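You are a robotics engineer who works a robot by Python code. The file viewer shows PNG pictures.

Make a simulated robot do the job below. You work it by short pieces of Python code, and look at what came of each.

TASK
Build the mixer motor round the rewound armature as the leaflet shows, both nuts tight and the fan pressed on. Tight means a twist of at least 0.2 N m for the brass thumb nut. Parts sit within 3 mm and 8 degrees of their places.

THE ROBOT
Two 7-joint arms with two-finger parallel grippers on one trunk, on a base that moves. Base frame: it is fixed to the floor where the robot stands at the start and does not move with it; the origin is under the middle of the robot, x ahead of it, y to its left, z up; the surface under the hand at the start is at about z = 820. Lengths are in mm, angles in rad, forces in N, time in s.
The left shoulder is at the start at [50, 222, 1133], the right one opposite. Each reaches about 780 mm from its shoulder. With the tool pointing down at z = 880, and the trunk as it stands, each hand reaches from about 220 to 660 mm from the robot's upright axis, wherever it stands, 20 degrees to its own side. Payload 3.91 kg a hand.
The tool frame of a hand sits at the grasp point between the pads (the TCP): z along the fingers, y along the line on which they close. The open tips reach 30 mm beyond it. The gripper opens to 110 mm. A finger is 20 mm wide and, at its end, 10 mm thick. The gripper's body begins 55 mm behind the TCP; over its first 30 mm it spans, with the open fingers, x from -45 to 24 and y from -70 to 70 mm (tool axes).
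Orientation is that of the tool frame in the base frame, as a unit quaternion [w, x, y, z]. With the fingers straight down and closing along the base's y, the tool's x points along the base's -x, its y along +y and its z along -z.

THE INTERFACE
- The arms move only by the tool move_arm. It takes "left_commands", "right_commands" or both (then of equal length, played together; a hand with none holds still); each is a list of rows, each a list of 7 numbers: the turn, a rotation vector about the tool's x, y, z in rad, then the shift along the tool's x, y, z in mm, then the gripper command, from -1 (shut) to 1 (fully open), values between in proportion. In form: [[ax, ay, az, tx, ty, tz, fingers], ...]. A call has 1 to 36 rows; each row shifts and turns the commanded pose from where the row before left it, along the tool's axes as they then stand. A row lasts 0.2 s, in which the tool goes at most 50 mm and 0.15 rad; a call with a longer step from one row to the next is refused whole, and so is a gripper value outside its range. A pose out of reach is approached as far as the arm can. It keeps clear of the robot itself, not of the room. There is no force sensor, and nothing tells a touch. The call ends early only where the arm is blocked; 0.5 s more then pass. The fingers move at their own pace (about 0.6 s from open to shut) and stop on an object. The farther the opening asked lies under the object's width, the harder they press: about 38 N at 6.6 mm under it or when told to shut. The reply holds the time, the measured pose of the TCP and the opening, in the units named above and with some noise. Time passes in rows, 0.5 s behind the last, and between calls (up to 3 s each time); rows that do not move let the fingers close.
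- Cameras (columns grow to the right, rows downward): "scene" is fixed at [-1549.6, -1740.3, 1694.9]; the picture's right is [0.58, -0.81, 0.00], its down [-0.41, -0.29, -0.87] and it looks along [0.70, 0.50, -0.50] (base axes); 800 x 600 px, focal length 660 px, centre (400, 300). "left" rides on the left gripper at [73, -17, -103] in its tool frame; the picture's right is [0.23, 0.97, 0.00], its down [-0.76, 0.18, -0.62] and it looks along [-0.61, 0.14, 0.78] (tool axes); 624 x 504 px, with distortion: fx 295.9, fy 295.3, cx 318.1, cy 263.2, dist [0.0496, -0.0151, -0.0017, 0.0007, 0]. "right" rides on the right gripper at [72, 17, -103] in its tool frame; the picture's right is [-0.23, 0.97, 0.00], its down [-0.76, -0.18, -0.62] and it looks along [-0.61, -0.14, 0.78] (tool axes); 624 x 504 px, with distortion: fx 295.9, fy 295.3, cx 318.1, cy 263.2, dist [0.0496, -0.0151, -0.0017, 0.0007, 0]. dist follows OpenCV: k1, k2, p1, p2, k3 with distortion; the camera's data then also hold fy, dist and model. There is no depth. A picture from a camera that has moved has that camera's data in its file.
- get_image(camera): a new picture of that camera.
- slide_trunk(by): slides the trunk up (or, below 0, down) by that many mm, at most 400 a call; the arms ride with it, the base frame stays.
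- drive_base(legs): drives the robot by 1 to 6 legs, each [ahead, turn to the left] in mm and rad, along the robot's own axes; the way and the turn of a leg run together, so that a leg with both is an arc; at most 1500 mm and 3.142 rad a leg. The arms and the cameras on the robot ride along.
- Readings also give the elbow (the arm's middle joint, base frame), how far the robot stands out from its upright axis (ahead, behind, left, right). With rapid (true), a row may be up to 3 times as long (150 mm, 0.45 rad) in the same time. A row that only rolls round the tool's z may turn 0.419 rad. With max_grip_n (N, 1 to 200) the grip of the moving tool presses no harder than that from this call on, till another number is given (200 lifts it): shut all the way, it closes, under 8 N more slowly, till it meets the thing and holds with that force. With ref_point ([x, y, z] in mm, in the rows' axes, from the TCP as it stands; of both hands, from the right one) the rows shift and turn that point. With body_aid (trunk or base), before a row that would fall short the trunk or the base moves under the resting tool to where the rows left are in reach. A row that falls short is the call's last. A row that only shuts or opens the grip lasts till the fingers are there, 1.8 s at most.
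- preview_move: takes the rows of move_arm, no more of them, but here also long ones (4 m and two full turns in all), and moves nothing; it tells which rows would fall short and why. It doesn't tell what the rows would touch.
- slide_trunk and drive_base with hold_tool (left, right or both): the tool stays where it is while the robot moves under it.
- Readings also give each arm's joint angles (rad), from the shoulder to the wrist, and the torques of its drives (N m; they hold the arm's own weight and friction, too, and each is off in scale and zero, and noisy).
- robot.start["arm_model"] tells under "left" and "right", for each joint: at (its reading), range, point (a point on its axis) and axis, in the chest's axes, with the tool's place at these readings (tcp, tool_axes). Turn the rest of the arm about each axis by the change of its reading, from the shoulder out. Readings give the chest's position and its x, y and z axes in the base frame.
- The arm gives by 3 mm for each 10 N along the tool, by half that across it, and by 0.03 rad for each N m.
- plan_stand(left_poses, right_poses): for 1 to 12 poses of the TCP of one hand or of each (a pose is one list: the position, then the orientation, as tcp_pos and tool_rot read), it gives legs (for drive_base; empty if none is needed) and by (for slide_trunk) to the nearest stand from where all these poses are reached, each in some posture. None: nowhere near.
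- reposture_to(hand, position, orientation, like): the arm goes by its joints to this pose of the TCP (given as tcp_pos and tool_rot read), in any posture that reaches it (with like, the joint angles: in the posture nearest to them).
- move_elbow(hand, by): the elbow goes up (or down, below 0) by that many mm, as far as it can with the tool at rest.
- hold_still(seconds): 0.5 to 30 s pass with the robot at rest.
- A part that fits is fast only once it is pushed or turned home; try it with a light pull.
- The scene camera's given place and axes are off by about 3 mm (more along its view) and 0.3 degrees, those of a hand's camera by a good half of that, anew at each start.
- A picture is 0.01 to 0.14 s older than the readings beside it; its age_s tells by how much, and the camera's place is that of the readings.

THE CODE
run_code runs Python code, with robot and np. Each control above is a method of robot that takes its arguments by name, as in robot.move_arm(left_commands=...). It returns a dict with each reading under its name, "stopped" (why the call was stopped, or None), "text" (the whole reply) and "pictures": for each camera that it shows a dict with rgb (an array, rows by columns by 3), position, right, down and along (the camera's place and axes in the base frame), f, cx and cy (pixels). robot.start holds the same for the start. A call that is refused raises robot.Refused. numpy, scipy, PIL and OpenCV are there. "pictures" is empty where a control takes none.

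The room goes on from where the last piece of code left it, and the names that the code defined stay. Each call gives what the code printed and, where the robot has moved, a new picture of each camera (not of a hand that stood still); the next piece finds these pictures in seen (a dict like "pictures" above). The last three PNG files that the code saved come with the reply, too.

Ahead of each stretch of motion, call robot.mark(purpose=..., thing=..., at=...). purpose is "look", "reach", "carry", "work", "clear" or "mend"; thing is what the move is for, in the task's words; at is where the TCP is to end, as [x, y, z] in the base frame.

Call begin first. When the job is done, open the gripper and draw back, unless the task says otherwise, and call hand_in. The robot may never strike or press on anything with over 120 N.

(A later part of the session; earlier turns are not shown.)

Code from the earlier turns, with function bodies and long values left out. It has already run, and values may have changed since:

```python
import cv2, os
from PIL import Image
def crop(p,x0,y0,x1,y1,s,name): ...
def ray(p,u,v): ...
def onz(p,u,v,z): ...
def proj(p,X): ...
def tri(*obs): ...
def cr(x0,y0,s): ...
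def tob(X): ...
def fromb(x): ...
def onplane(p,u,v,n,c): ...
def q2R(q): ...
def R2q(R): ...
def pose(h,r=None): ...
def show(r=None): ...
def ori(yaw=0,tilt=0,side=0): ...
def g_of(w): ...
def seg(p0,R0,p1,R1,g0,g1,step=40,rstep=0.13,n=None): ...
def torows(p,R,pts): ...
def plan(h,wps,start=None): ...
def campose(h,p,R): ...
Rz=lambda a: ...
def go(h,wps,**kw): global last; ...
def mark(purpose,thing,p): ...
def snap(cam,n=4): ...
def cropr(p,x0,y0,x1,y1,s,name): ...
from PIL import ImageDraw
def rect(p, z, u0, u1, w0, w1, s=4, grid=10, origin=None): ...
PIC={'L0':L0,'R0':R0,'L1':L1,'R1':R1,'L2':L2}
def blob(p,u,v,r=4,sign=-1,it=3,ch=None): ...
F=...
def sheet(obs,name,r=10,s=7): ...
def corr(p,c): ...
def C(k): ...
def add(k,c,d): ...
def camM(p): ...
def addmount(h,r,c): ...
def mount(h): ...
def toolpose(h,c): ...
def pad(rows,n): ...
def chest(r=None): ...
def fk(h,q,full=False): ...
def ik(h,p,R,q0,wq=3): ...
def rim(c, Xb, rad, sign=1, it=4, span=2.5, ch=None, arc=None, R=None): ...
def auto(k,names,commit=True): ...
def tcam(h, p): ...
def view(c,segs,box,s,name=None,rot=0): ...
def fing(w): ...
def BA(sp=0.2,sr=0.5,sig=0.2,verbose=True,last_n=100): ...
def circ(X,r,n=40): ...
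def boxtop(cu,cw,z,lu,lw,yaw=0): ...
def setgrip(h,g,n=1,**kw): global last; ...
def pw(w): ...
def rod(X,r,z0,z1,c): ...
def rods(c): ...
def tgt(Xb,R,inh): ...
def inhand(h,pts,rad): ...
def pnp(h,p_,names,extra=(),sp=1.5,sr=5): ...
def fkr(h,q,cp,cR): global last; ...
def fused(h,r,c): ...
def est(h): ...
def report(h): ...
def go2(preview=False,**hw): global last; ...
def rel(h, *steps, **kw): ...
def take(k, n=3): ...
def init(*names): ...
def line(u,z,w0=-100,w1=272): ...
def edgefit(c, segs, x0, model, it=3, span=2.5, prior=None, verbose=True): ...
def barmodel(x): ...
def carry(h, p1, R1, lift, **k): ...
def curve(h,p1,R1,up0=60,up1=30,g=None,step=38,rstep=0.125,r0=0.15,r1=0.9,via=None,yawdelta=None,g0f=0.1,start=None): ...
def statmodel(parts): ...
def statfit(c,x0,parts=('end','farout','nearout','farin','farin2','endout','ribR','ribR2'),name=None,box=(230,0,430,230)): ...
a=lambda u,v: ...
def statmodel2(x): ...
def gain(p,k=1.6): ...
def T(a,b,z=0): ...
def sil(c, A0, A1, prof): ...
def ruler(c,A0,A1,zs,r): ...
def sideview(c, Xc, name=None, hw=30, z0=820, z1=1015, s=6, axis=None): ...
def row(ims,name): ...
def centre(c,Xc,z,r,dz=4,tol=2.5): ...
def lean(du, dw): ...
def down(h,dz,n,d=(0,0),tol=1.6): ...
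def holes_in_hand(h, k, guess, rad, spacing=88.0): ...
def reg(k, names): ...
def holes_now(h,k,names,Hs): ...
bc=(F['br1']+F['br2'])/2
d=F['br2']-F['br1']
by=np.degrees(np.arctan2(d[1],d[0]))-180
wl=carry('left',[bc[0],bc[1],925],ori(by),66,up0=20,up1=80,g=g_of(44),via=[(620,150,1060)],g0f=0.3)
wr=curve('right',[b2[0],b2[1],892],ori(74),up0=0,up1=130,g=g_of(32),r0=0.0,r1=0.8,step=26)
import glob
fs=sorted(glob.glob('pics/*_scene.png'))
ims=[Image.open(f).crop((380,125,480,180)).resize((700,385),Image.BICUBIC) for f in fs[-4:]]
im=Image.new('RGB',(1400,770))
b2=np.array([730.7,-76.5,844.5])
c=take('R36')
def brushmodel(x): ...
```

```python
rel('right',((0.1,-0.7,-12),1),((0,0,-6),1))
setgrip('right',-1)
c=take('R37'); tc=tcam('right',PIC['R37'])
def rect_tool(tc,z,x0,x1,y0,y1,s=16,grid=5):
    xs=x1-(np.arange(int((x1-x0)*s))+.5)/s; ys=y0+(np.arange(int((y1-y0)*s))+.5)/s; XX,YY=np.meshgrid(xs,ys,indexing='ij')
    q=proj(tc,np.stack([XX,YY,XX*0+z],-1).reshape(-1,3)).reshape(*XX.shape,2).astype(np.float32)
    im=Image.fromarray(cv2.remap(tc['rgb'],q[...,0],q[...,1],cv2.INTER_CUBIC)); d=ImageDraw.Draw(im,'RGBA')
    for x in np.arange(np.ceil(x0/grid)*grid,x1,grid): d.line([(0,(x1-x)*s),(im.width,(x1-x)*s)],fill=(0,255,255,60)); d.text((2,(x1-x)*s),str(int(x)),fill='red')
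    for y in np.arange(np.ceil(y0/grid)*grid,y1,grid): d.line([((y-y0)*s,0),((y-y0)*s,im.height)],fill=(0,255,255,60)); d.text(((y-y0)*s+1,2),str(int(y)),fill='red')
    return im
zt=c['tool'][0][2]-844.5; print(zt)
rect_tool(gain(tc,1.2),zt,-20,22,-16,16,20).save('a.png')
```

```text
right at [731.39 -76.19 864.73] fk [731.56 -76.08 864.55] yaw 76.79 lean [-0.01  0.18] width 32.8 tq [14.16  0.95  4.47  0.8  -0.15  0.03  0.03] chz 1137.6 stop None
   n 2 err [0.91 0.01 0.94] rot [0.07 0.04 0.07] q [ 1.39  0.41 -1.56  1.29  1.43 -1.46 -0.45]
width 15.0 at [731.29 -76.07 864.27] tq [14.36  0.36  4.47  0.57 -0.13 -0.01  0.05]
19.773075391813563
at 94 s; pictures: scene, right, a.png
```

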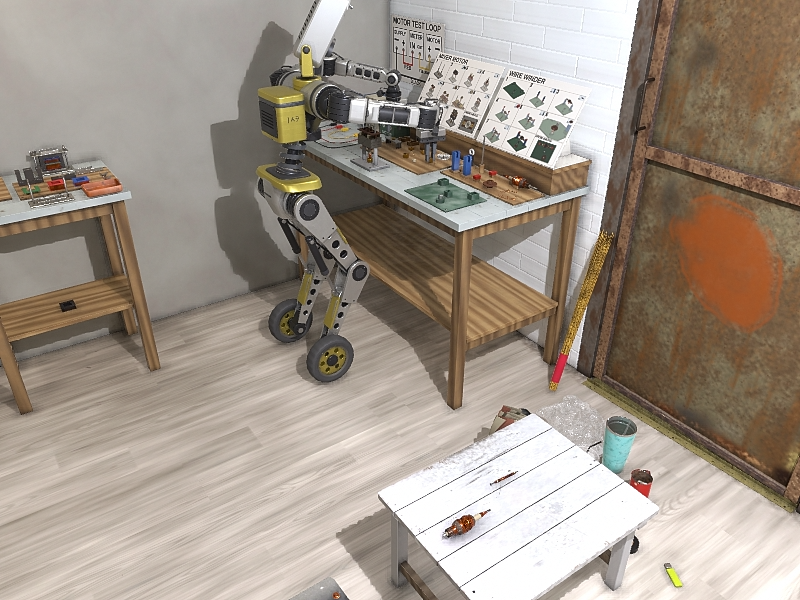

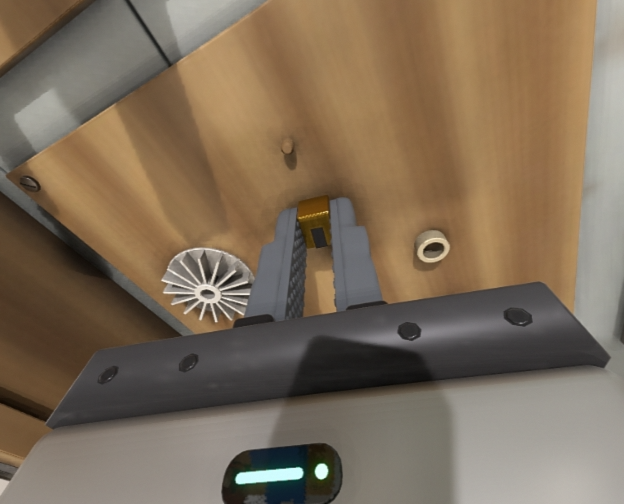

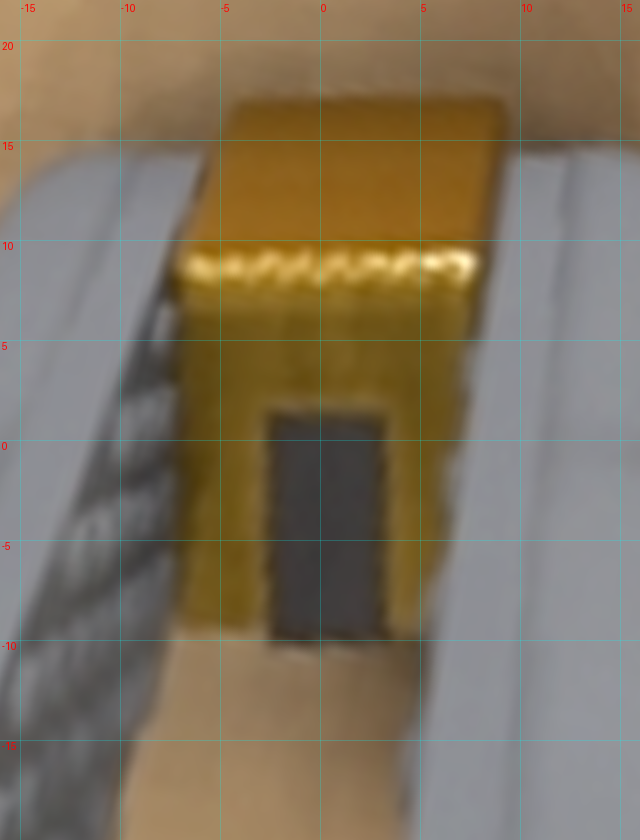

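```python
Rg=PIC['R37']['tool'][1]; bb=np.array([-0.1,0.3,37.2])
Rn=Rz(89.7-76.8)@Rg
tp=tgt([523.4,56.5-24.6,980],Rn,bb)
w=curve('right',tp+[0,0,26],Rn,up0=200,up1=25,via=[(600,0,1090)])+[dict(p=tp+[0,0,8],n=1),dict(p=tp,n=1)]
w=[x for i,x in enumerate(w) if i not in (len(w)-3,len(w)-4)]; pw(w)
mark('carry','first brush',tp)
go2(right=w)
c=take('R38')
rect(gain(c,1.3),958,490,560,-5,115,10,5).save('a.png')
```

```text
[[731.0, -76.0, 875.0], [729.0, -75.0, 902.0], [724.0, -72.0, 936.0], [714.0, -66.0, 968.0], [699.0, -58.0, 998.0], [679.0, -47.0, 1024.0], [654.0, -33.0, 1044.0], [626.0, -19.0, 1058.0], [597.0, -3.0, 1066.0], [566.0, 12.0, 1067.0], [539.0, 25.0, 1060.0], [524.0, 32.0, 1025.0], [524.0, 32.0, 1017.0]]
right at [ 522.82   31.96 1016.16] fk [ 522.74   31.88 1016.36] yaw 89.77 lean [-0.05  0.15] width 15.0 tq [10.81  1.2   4.35 -0.92 -0.11  0.02 -0.01] chz 1137.6 stop None
   n 13 err [-0.9   0.3  -1.04] rot [-0.07  0.   -0.23] q [ 1.7   0.3  -1.45  2.01  1.75 -1.66  0.16]
at 97 s; pictures: scene, right, a.png
```

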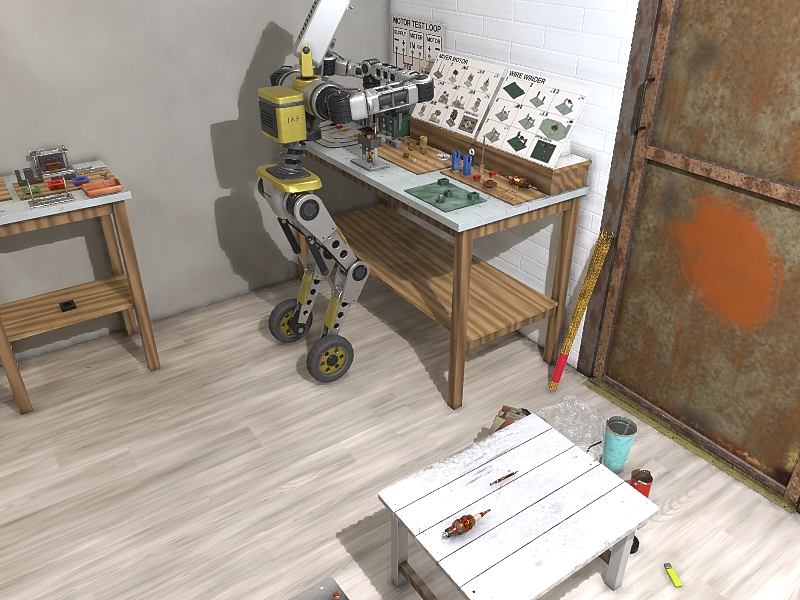

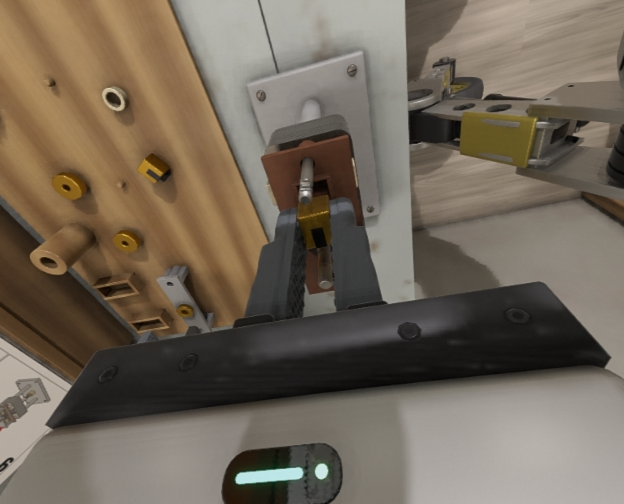

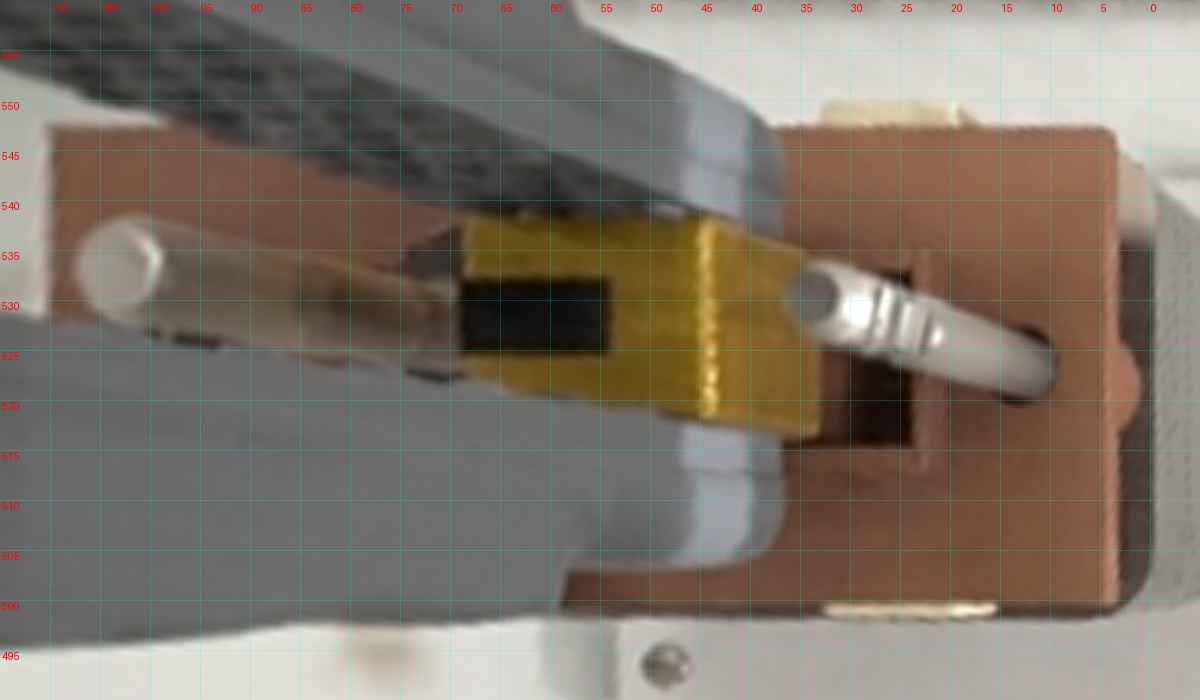

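```python
tcl=tcam('left',PIC['L31'])
row([rect_tool(gain(tcl,1.6),20.57-5,8,58,-26,26,13),rect_tool(gain(tcl,1.6),20.57-5,-56,-6,-26,26,13)],'a.png')
def platemodel(parts):
    def m(x):
        T=lambda a,b,z=0:fromb(np.array([x[0],x[1],x[2]+z])+Rz(x[3])@np.array([a,b,0.]))
        D={'far':(T(24,-51),T(24,-39)),'near':(T(-24,-51),T(-24,-42)),'end':(T(-22,-53),T(-6,-53)),'end2':(T(7,-53),T(22,-53)),'farend':(T(7,53),T(23,53)),'far2':(T(24,40),T(24,52))}
        return [D[k] for k in parts]
    return m
pm=platemodel(['far','near','end','end2','farend','far2'])
xp=edgefit(c,[0]*6,[523.35,57.7,957.5,0],pm,prior=[5,5,2,1],span=1.3,it=3)
view(gain(c),[list(s) for s in pm(xp)],(250,125,380,305),6,'b.png')
```

```text
fit [523.52  57.69 957.5   -0.02] res [-0.   -0.08  0.   -0.1   0.02  0.04]
at 97 s; pictures: a.png, b.png
```

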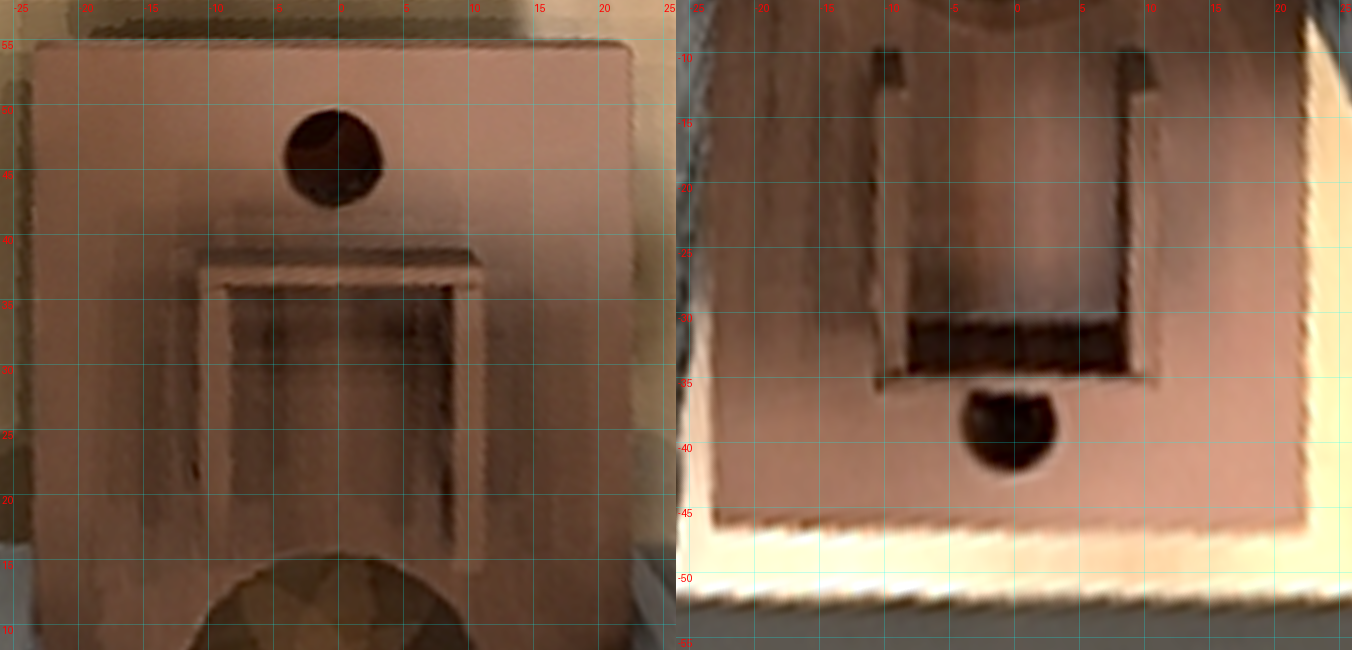

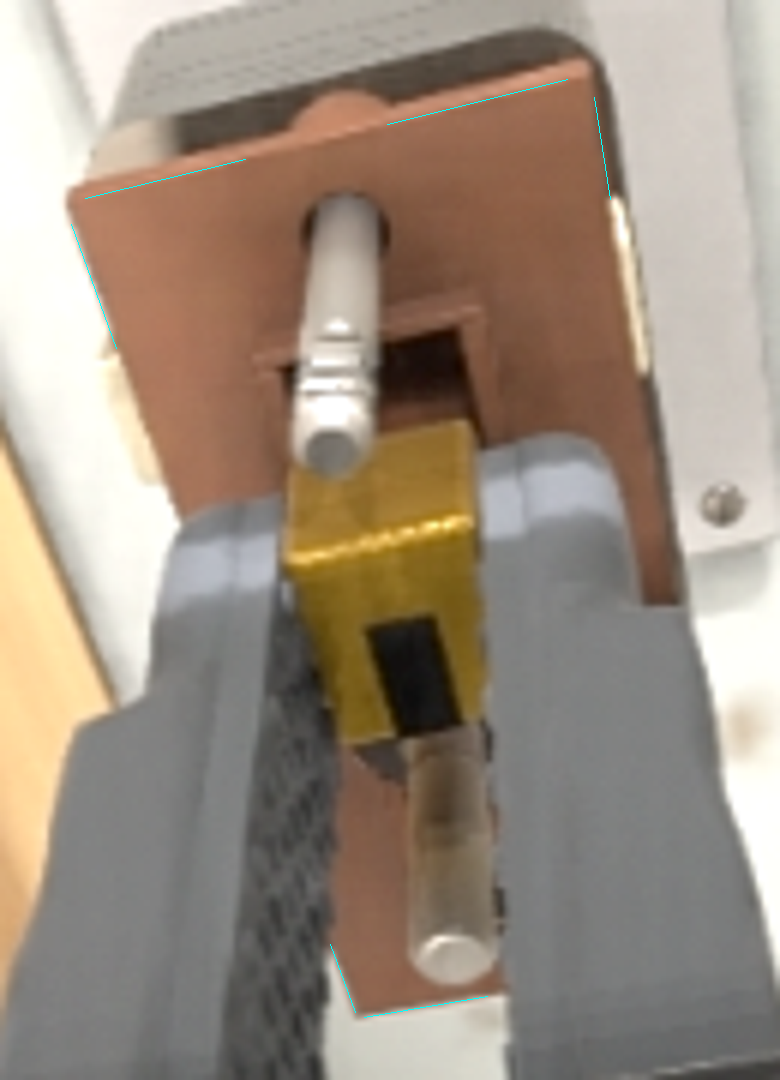

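```python
p,R=c['tool']; d=xp[:3]+[0,-25.1,0]-tob(p+R@bb); print(d)
rel('right',((d[0],d[1],-7),1,0.2),((0,0,d[2]+7+7.5),2))
c=take('R39'); pm=platemodel(['far','near','end','end2'])
xp=edgefit(c,[0]*4,xp,pm,prior=[5,5,0.4,0.3],span=1.5,it=3); p,R=c['tool']; d=xp[:3]+[0,-25.1,0]-tob(p+R@bb); print(d)
rect(gain(c,1.3),xp[2]+5,495,555,-5,75,14,5).save('a.png')
```

```text
[  1.05   0.43 -21.44]
right at [ 524.4    32.18 1002.92] fk [ 524.19   32.32 1003.03] yaw 90.30 lean [-0.06  0.15] width 15.0 tq [10.73  1.04  4.34 -0.63 -0.12  0.09 -0.01] chz 1137.6 stop None
   n 3 err [ 0.55 -0.21  0.72] rot [0.   0.02 0.33] q [ 1.68  0.3  -1.48  2.01  1.72 -1.64  0.15]
fit [522.71  57.   959.84  -0.05] res [ 0.58 -0.31 -0.06  0.  ]
[-1.35 -0.48 -5.87]
at 98 s; pictures: scene, right, a.png
```

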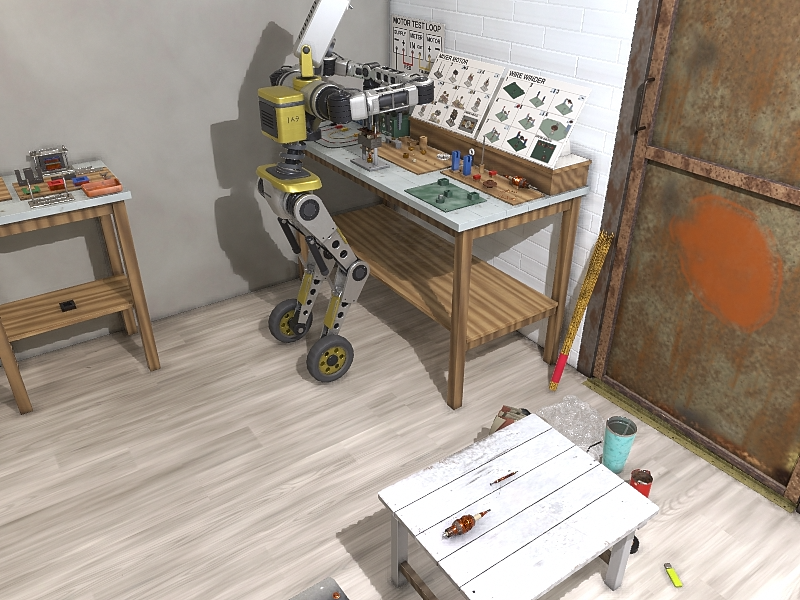

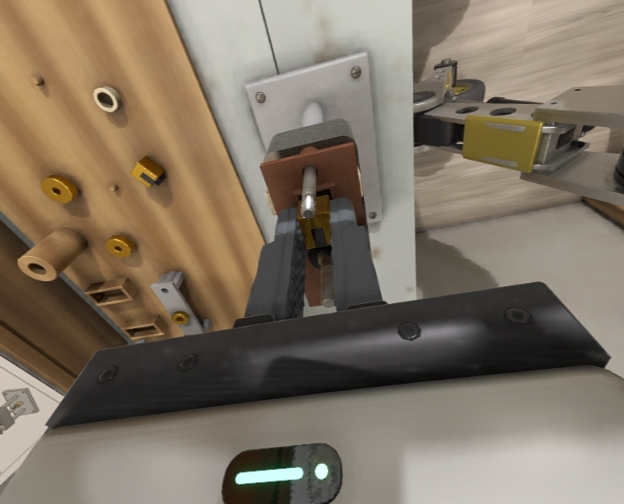

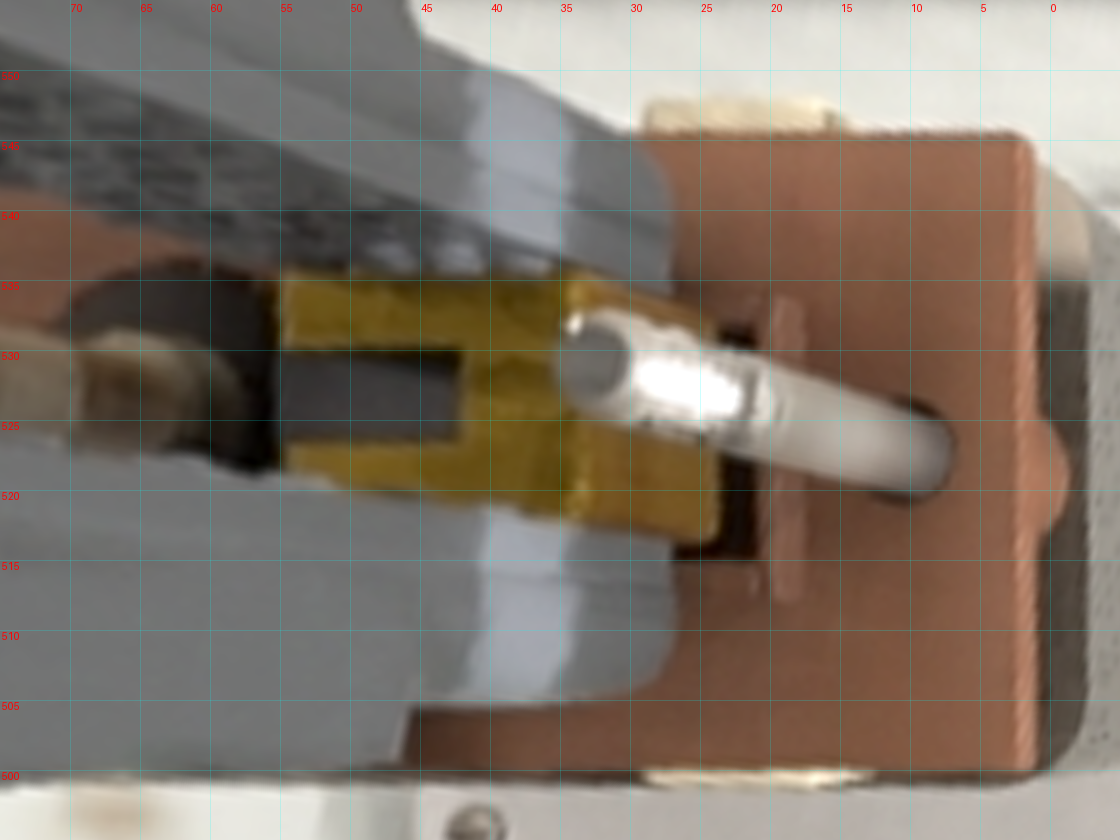

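```python
rel('right',((-0.35,-0.35,-1),1),((0,0,-5),2))
z=tob(est('right')[0])[2]
if z<998.2: rel('right',((0,0,-4),2))
c=take('R40')
rect(gain(c,1.3),962.5,495,555,-5,75,14,5).save('a.png')
```

```text
right at [ 525.09   32.55 1000.75] fk [ 525.05   32.59 1001.08] yaw 90.21 lean [0.24 0.38] width 15.0 tq [ 8.79  0.96  1.73 -0.06  0.05 -0.02  0.06] chz 1137.7 stop None
   n 3 err [1.04 0.72 3.84] rot [ 0.23 -0.3  -0.08] q [ 1.67  0.3  -1.48  2.01  1.71 -1.63  0.15]
at 99 s; pictures: scene, a.png
```

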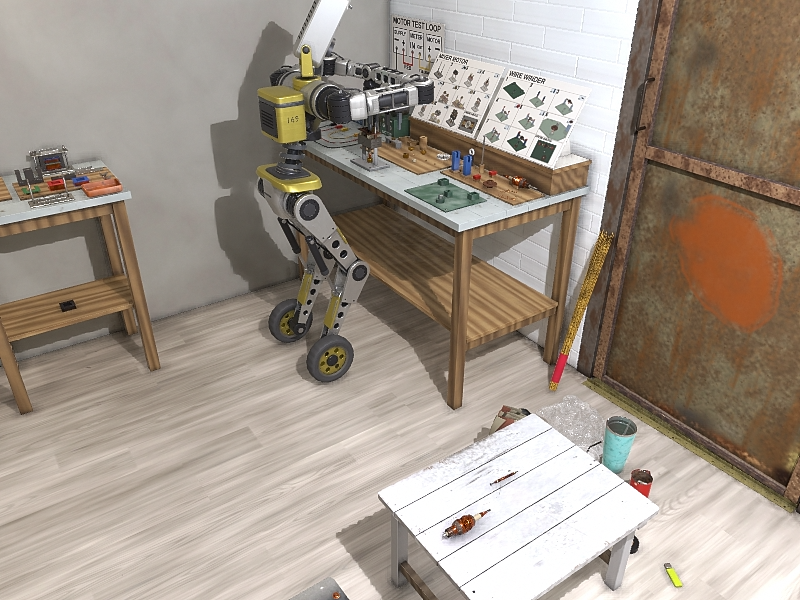

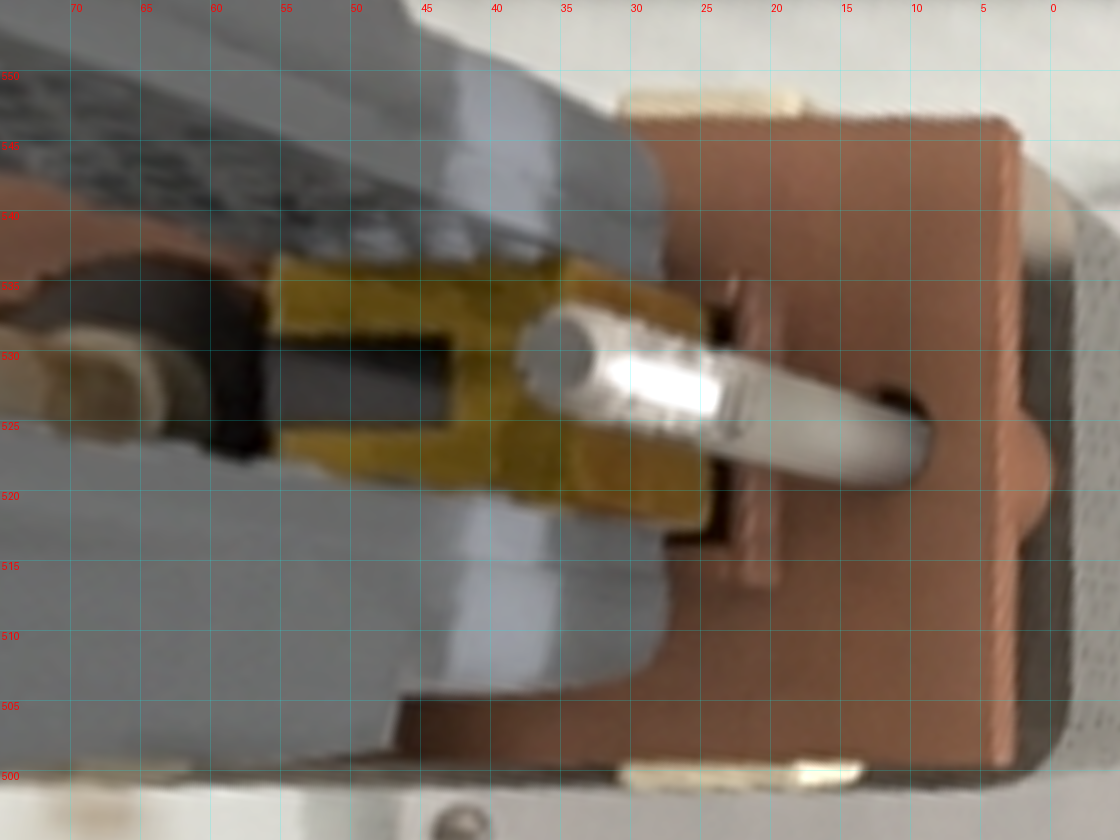

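```python
mark('mend','first brush caught on the pocket rail',(523.5,32,1001))
rel('right',((0,0,4.6),1),((-0.5,0,0),1))
c=take('R41')
rect(gain(c,1.5),962.5,508,540,10,45,30,1).save('a.png')
```

```text
right at [ 524.2    31.1  1001.89] fk [ 524.68   31.23 1002.05] yaw 90.22 lean [-0.06  0.21] width 15.0 tq [11.39  0.93  4.58 -1.14 -0.03 -0.03  0.01] chz 1137.4 stop None
   n 2 err [-0.38 -1.45 -3.44] rot [-0.17  0.29  0.  ] q [ 1.67  0.3  -1.48  2.01  1.71 -1.64  0.15]
at 100 s; pictures: scene, a.png
```

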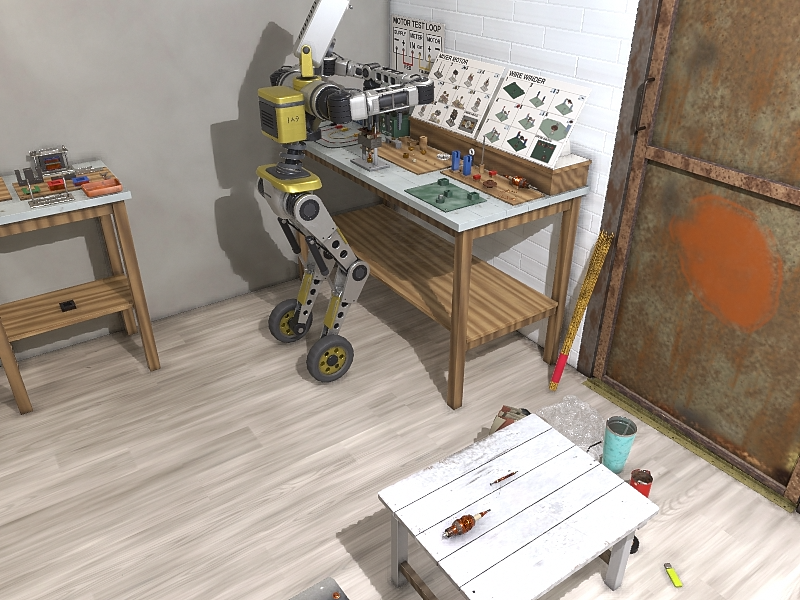

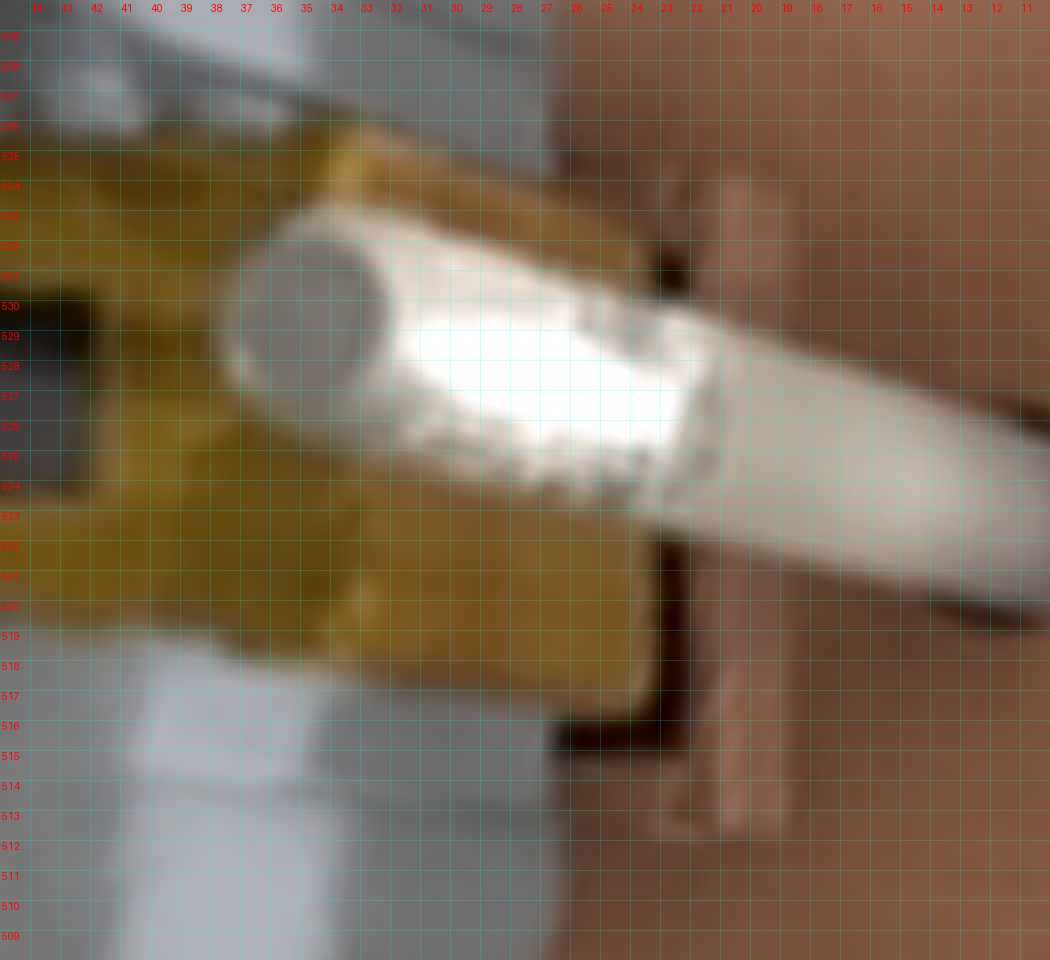

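```python
rel('right',((-0.9,0.3,0),1))
c=take('R42')
rect(gain(c,1.5),962.5,508,540,10,45,30,1).save('a.png')
```

```text
right at [ 524.06   32.08 1001.59] fk [ 523.68   31.72 1002.02] yaw 90.26 lean [-0.04  0.19] width 15.0 tq [11.24  0.15  4.42 -0.71 -0.12  0.06  0.05] chz 1137.5 stop None
   n 1 err [ 0.77  0.67 -0.3 ] rot [-0.03 -0.02  0.05] q [ 1.67  0.3  -1.48  2.02  1.71 -1.64  0.15]
at 100 s; pictures: scene, a.png
```

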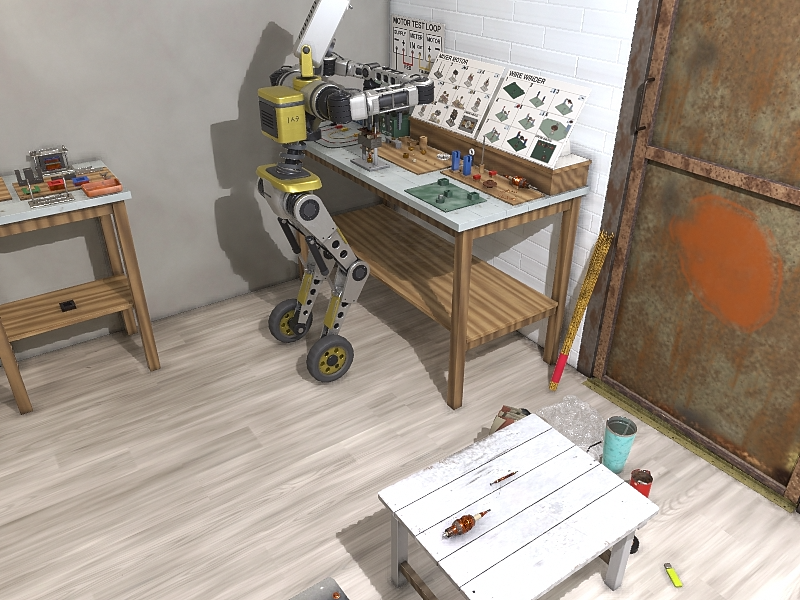

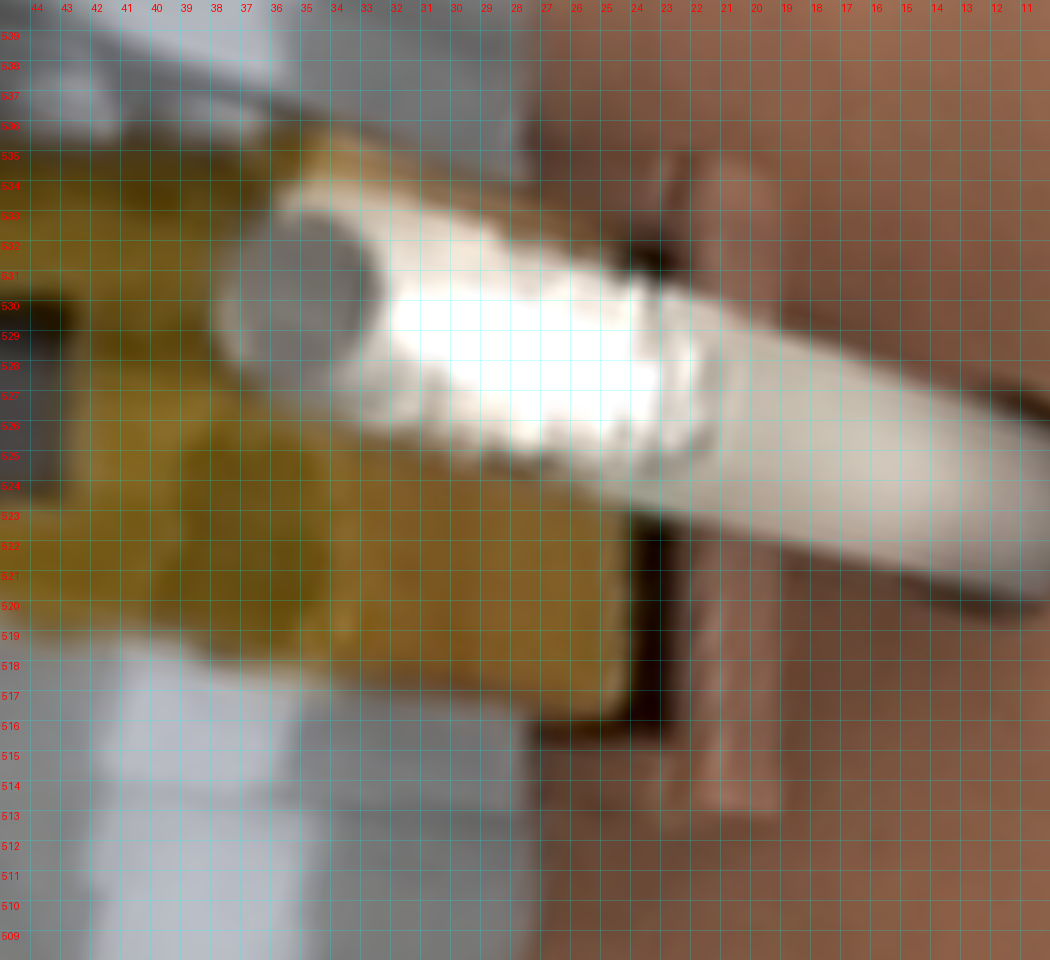

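```python
mark('carry','first brush',(523.7,32,995))
ok=down('right',4,2,d=(-0.1,0),tol=1.5)
if ok: down('right',4.5,2)
c=take('R43')
rect(gain(c,1.5),962.5,495,555,-5,75,14,5).save('a.png')
```

```text
right at [522.73  32.69 998.11] fk [523.14  32.24 998.16] yaw 90.28 lean [-0.06  0.19] width 15.0 tq [10.6   0.41  4.15 -0.8  -0.17  0.13  0.01] chz 1137.6 stop None
   n 2 err [-1.24  0.64  0.53] rot [0.01 0.02 0.02] q [ 1.67  0.3  -1.48  2.02  1.71 -1.63  0.15]
right at [523.82  32.2  995.99] fk [523.77  32.31 996.22] yaw 90.22 lean [0.04 0.35] width 15.0 tq [ 8.59  0.59  2.46 -0.45 -0.26  0.32 -0.04] chz 1137.7 stop None
   n 2 err [ 1.1  -0.48  2.38] rot [ 0.15 -0.11 -0.07] q [ 1.66  0.3  -1.49  2.02  1.7  -1.63  0.15]
at 101 s; pictures: scene, right, a.png
```

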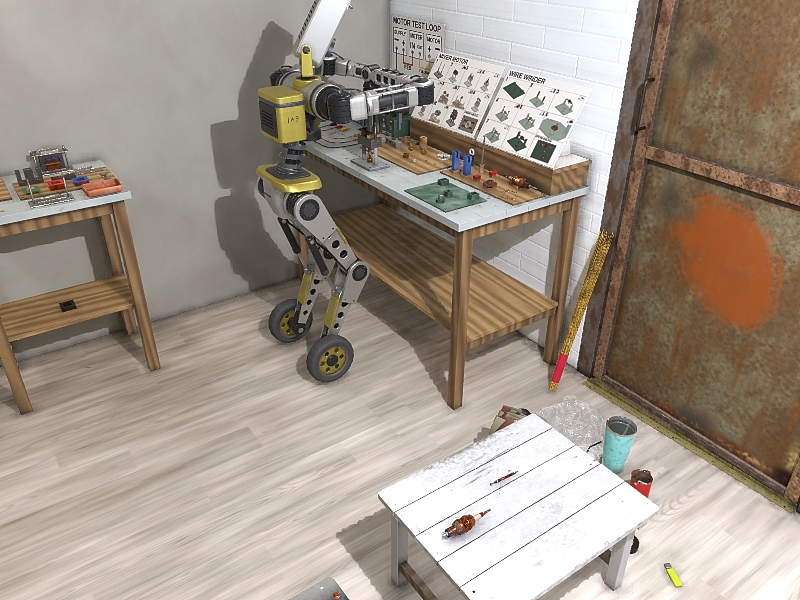

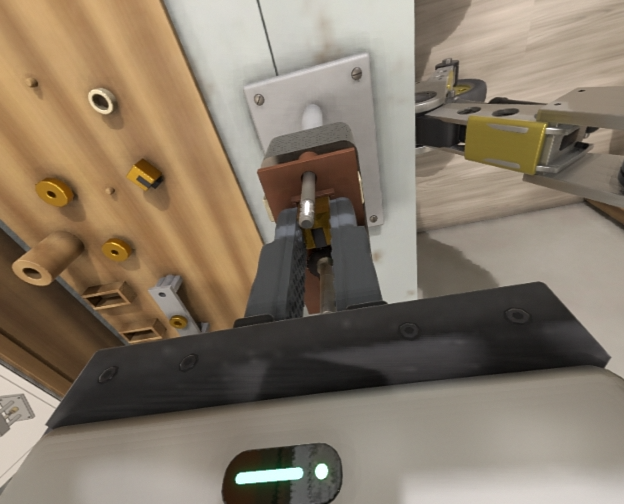

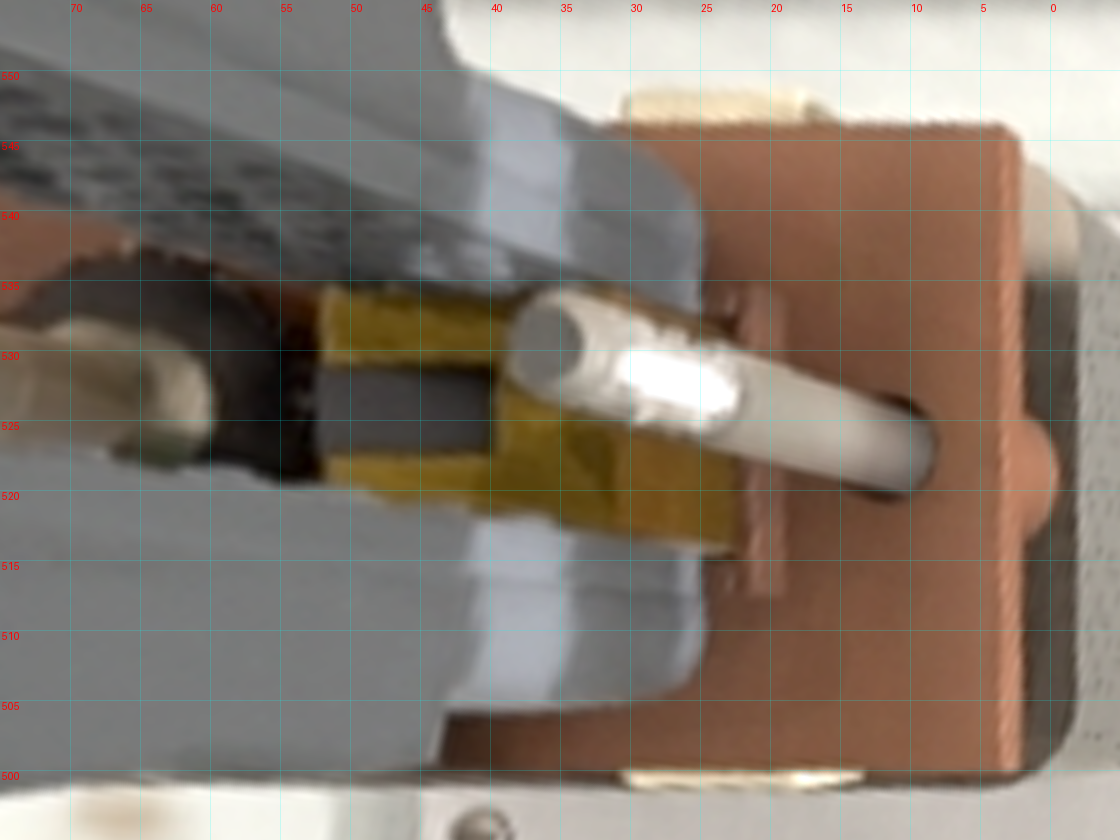

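```python
mark('clear','first brush',(523.7,32,1048))
rel('right',((0,0,2.2),1,0,g_of(22)),((0,0,1),1,0,g_of(30)))
b1=np.array([683.1,26.9,844.5])
w=carry('right',[b1[0],b1[1],882],ori(-60),52,up0=15,up1=110,g=g_of(32),via=[(630,20,1065)],yawdelta=-150.2,r0=0.0,r1=0.9,rstep=0.14); pw(w)
mark('reach','second brush',[b1[0],b1[1],864])
go2(right=w)
c=take('R44')
rect(gain(c,1.2),844.5,665,702,5,50,18,5).save('a.png')
```

```text
right at [522.51  31.76 996.46] fk [522.39  31.66 996.59] yaw 90.31 lean [-0.01  0.35] width 29.9 tq [11.41  0.96  4.5  -0.62 -0.04 -0.03  0.04] chz 1137.5 stop None
   n 2 err [-1.3  -0.43 -2.73] rot [-0.    0.05  0.1 ] q [ 1.66  0.3  -1.49  2.02  1.7  -1.63  0.15]
[[523.0, 32.0, 1005.0], [523.0, 32.0, 1018.0], [523.0, 32.0, 1032.0], [523.0, 32.0, 1048.0], [529.0, 31.0, 1054.0], [541.0, 30.0, 1055.0], [554.0, 29.0, 1055.0], [567.0, 28.0, 1053.0], [579.0, 27.0, 1050.0], [591.0, 27.0, 1045.0], [603.0, 26.0, 1040.0], [614.0, 26.0, 1033.0], [624.0, 26.0, 1026.0], [634.0, 25.0, 1018.0], [643.0, 25.0, 1008.0], [650.0, 25.0, 998.0], [658.0, 26.0, 988.0], [664.0, 26.0, 976.0], [669.0, 26.0, 965.0], [673.0, 26.0, 953.0], [677.0, 26.0, 940.0], [679.0, 27.0, 928.0], [681.0, 27.0, 915.0], [682.0, 27.0, 903.0], [683.0, 27.0, 891.0], [683.0, 27.0, 884.0], [683.0, 27.0, 882.0]]
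right at [683.38  27.14 881.59] fk [683.05  26.41 882.06] yaw -59.96 lean [-0.05 -0.22] width 32.1 tq [14.1   0.1   4.35 -0.12 -0.14  0.09  0.04] chz 1136.0 stop None
   n 27 err [ 0.28  0.24 -0.41] rot [-0.22  0.05  0.04] q [ 1.56  0.19 -1.77  1.37  1.6  -1.38  2.22]
at 108 s; pictures: scene, right, a.png
```

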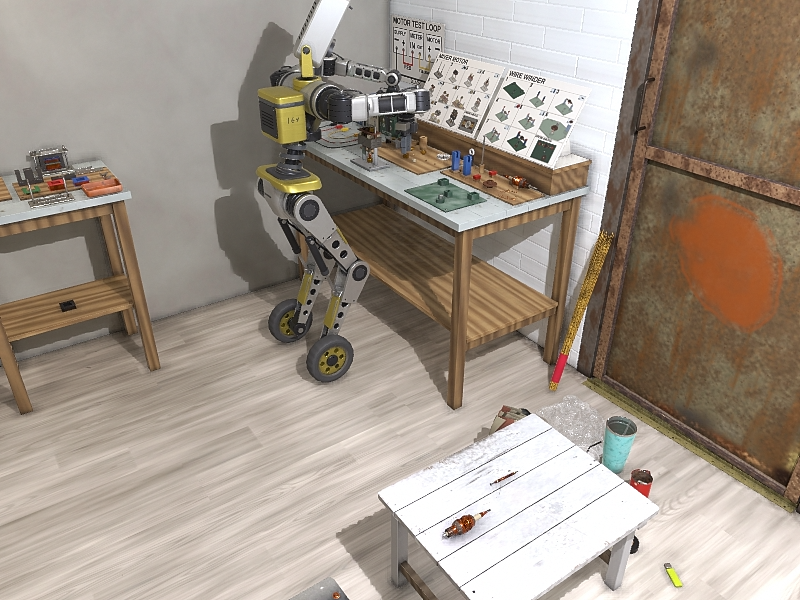

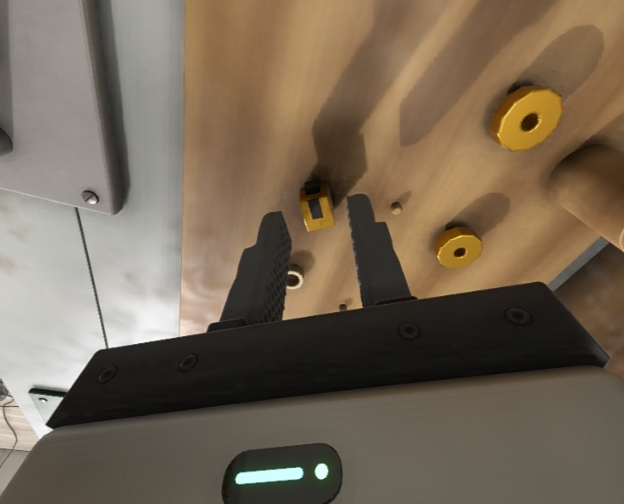

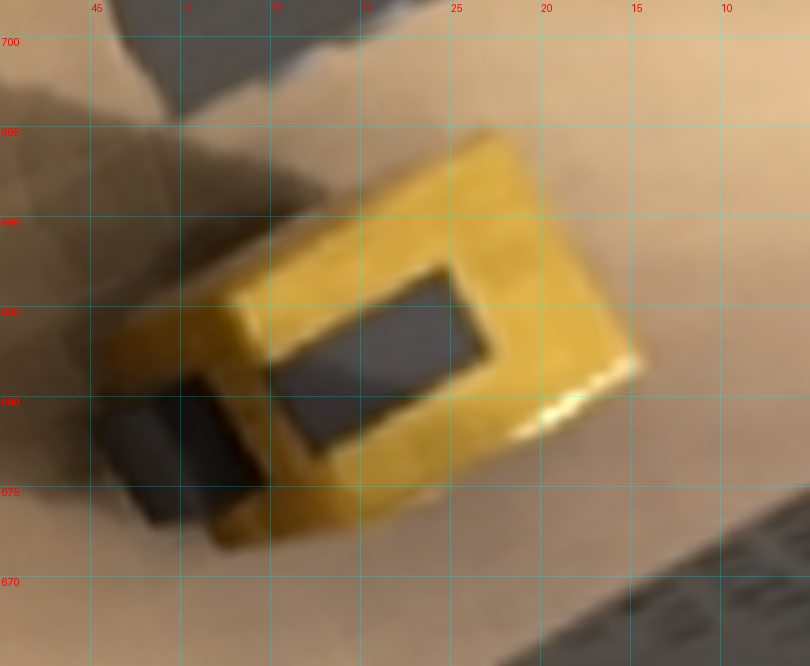

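```python
rel('right',((0.1,-0.5,-12),1,0.6),((0,0,-5.6),1))
setgrip('right',-1)
c=take('R45'); tc=tcam('right',PIC['R45'])
row([rect_tool(gain(tc,1.4),c['tool'][0][2]-845,-20,22,-16,16,20),rect_tool(gain(tcam('right',PIC['R37']),1.2),PIC['R37']['tool'][0][2]-845,-20,22,-16,16,20)],'a.png'); print(c['tool'][0][2]-845)
```

```text
right at [684.02  25.32 863.69] fk [683.28  25.22 863.74] yaw -59.46 lean [-0.08 -0.23] width 32.1 tq [14.05  0.7   4.32 -0.09 -0.14  0.1  -0.02] chz 1136.0 stop None
   n 2 err [ 0.51 -1.3  -0.31] rot [-0.01  0.03 -0.1 ] q [ 1.52  0.19 -1.78  1.35  1.57 -1.35  2.2 ]
width 14.9 at [683.61  25.45 863.69] tq [13.98  0.18  4.42 -0.52 -0.06  0.04 -0.05]
18.68860025019785
at 109 s; pictures: scene, right, a.png
```

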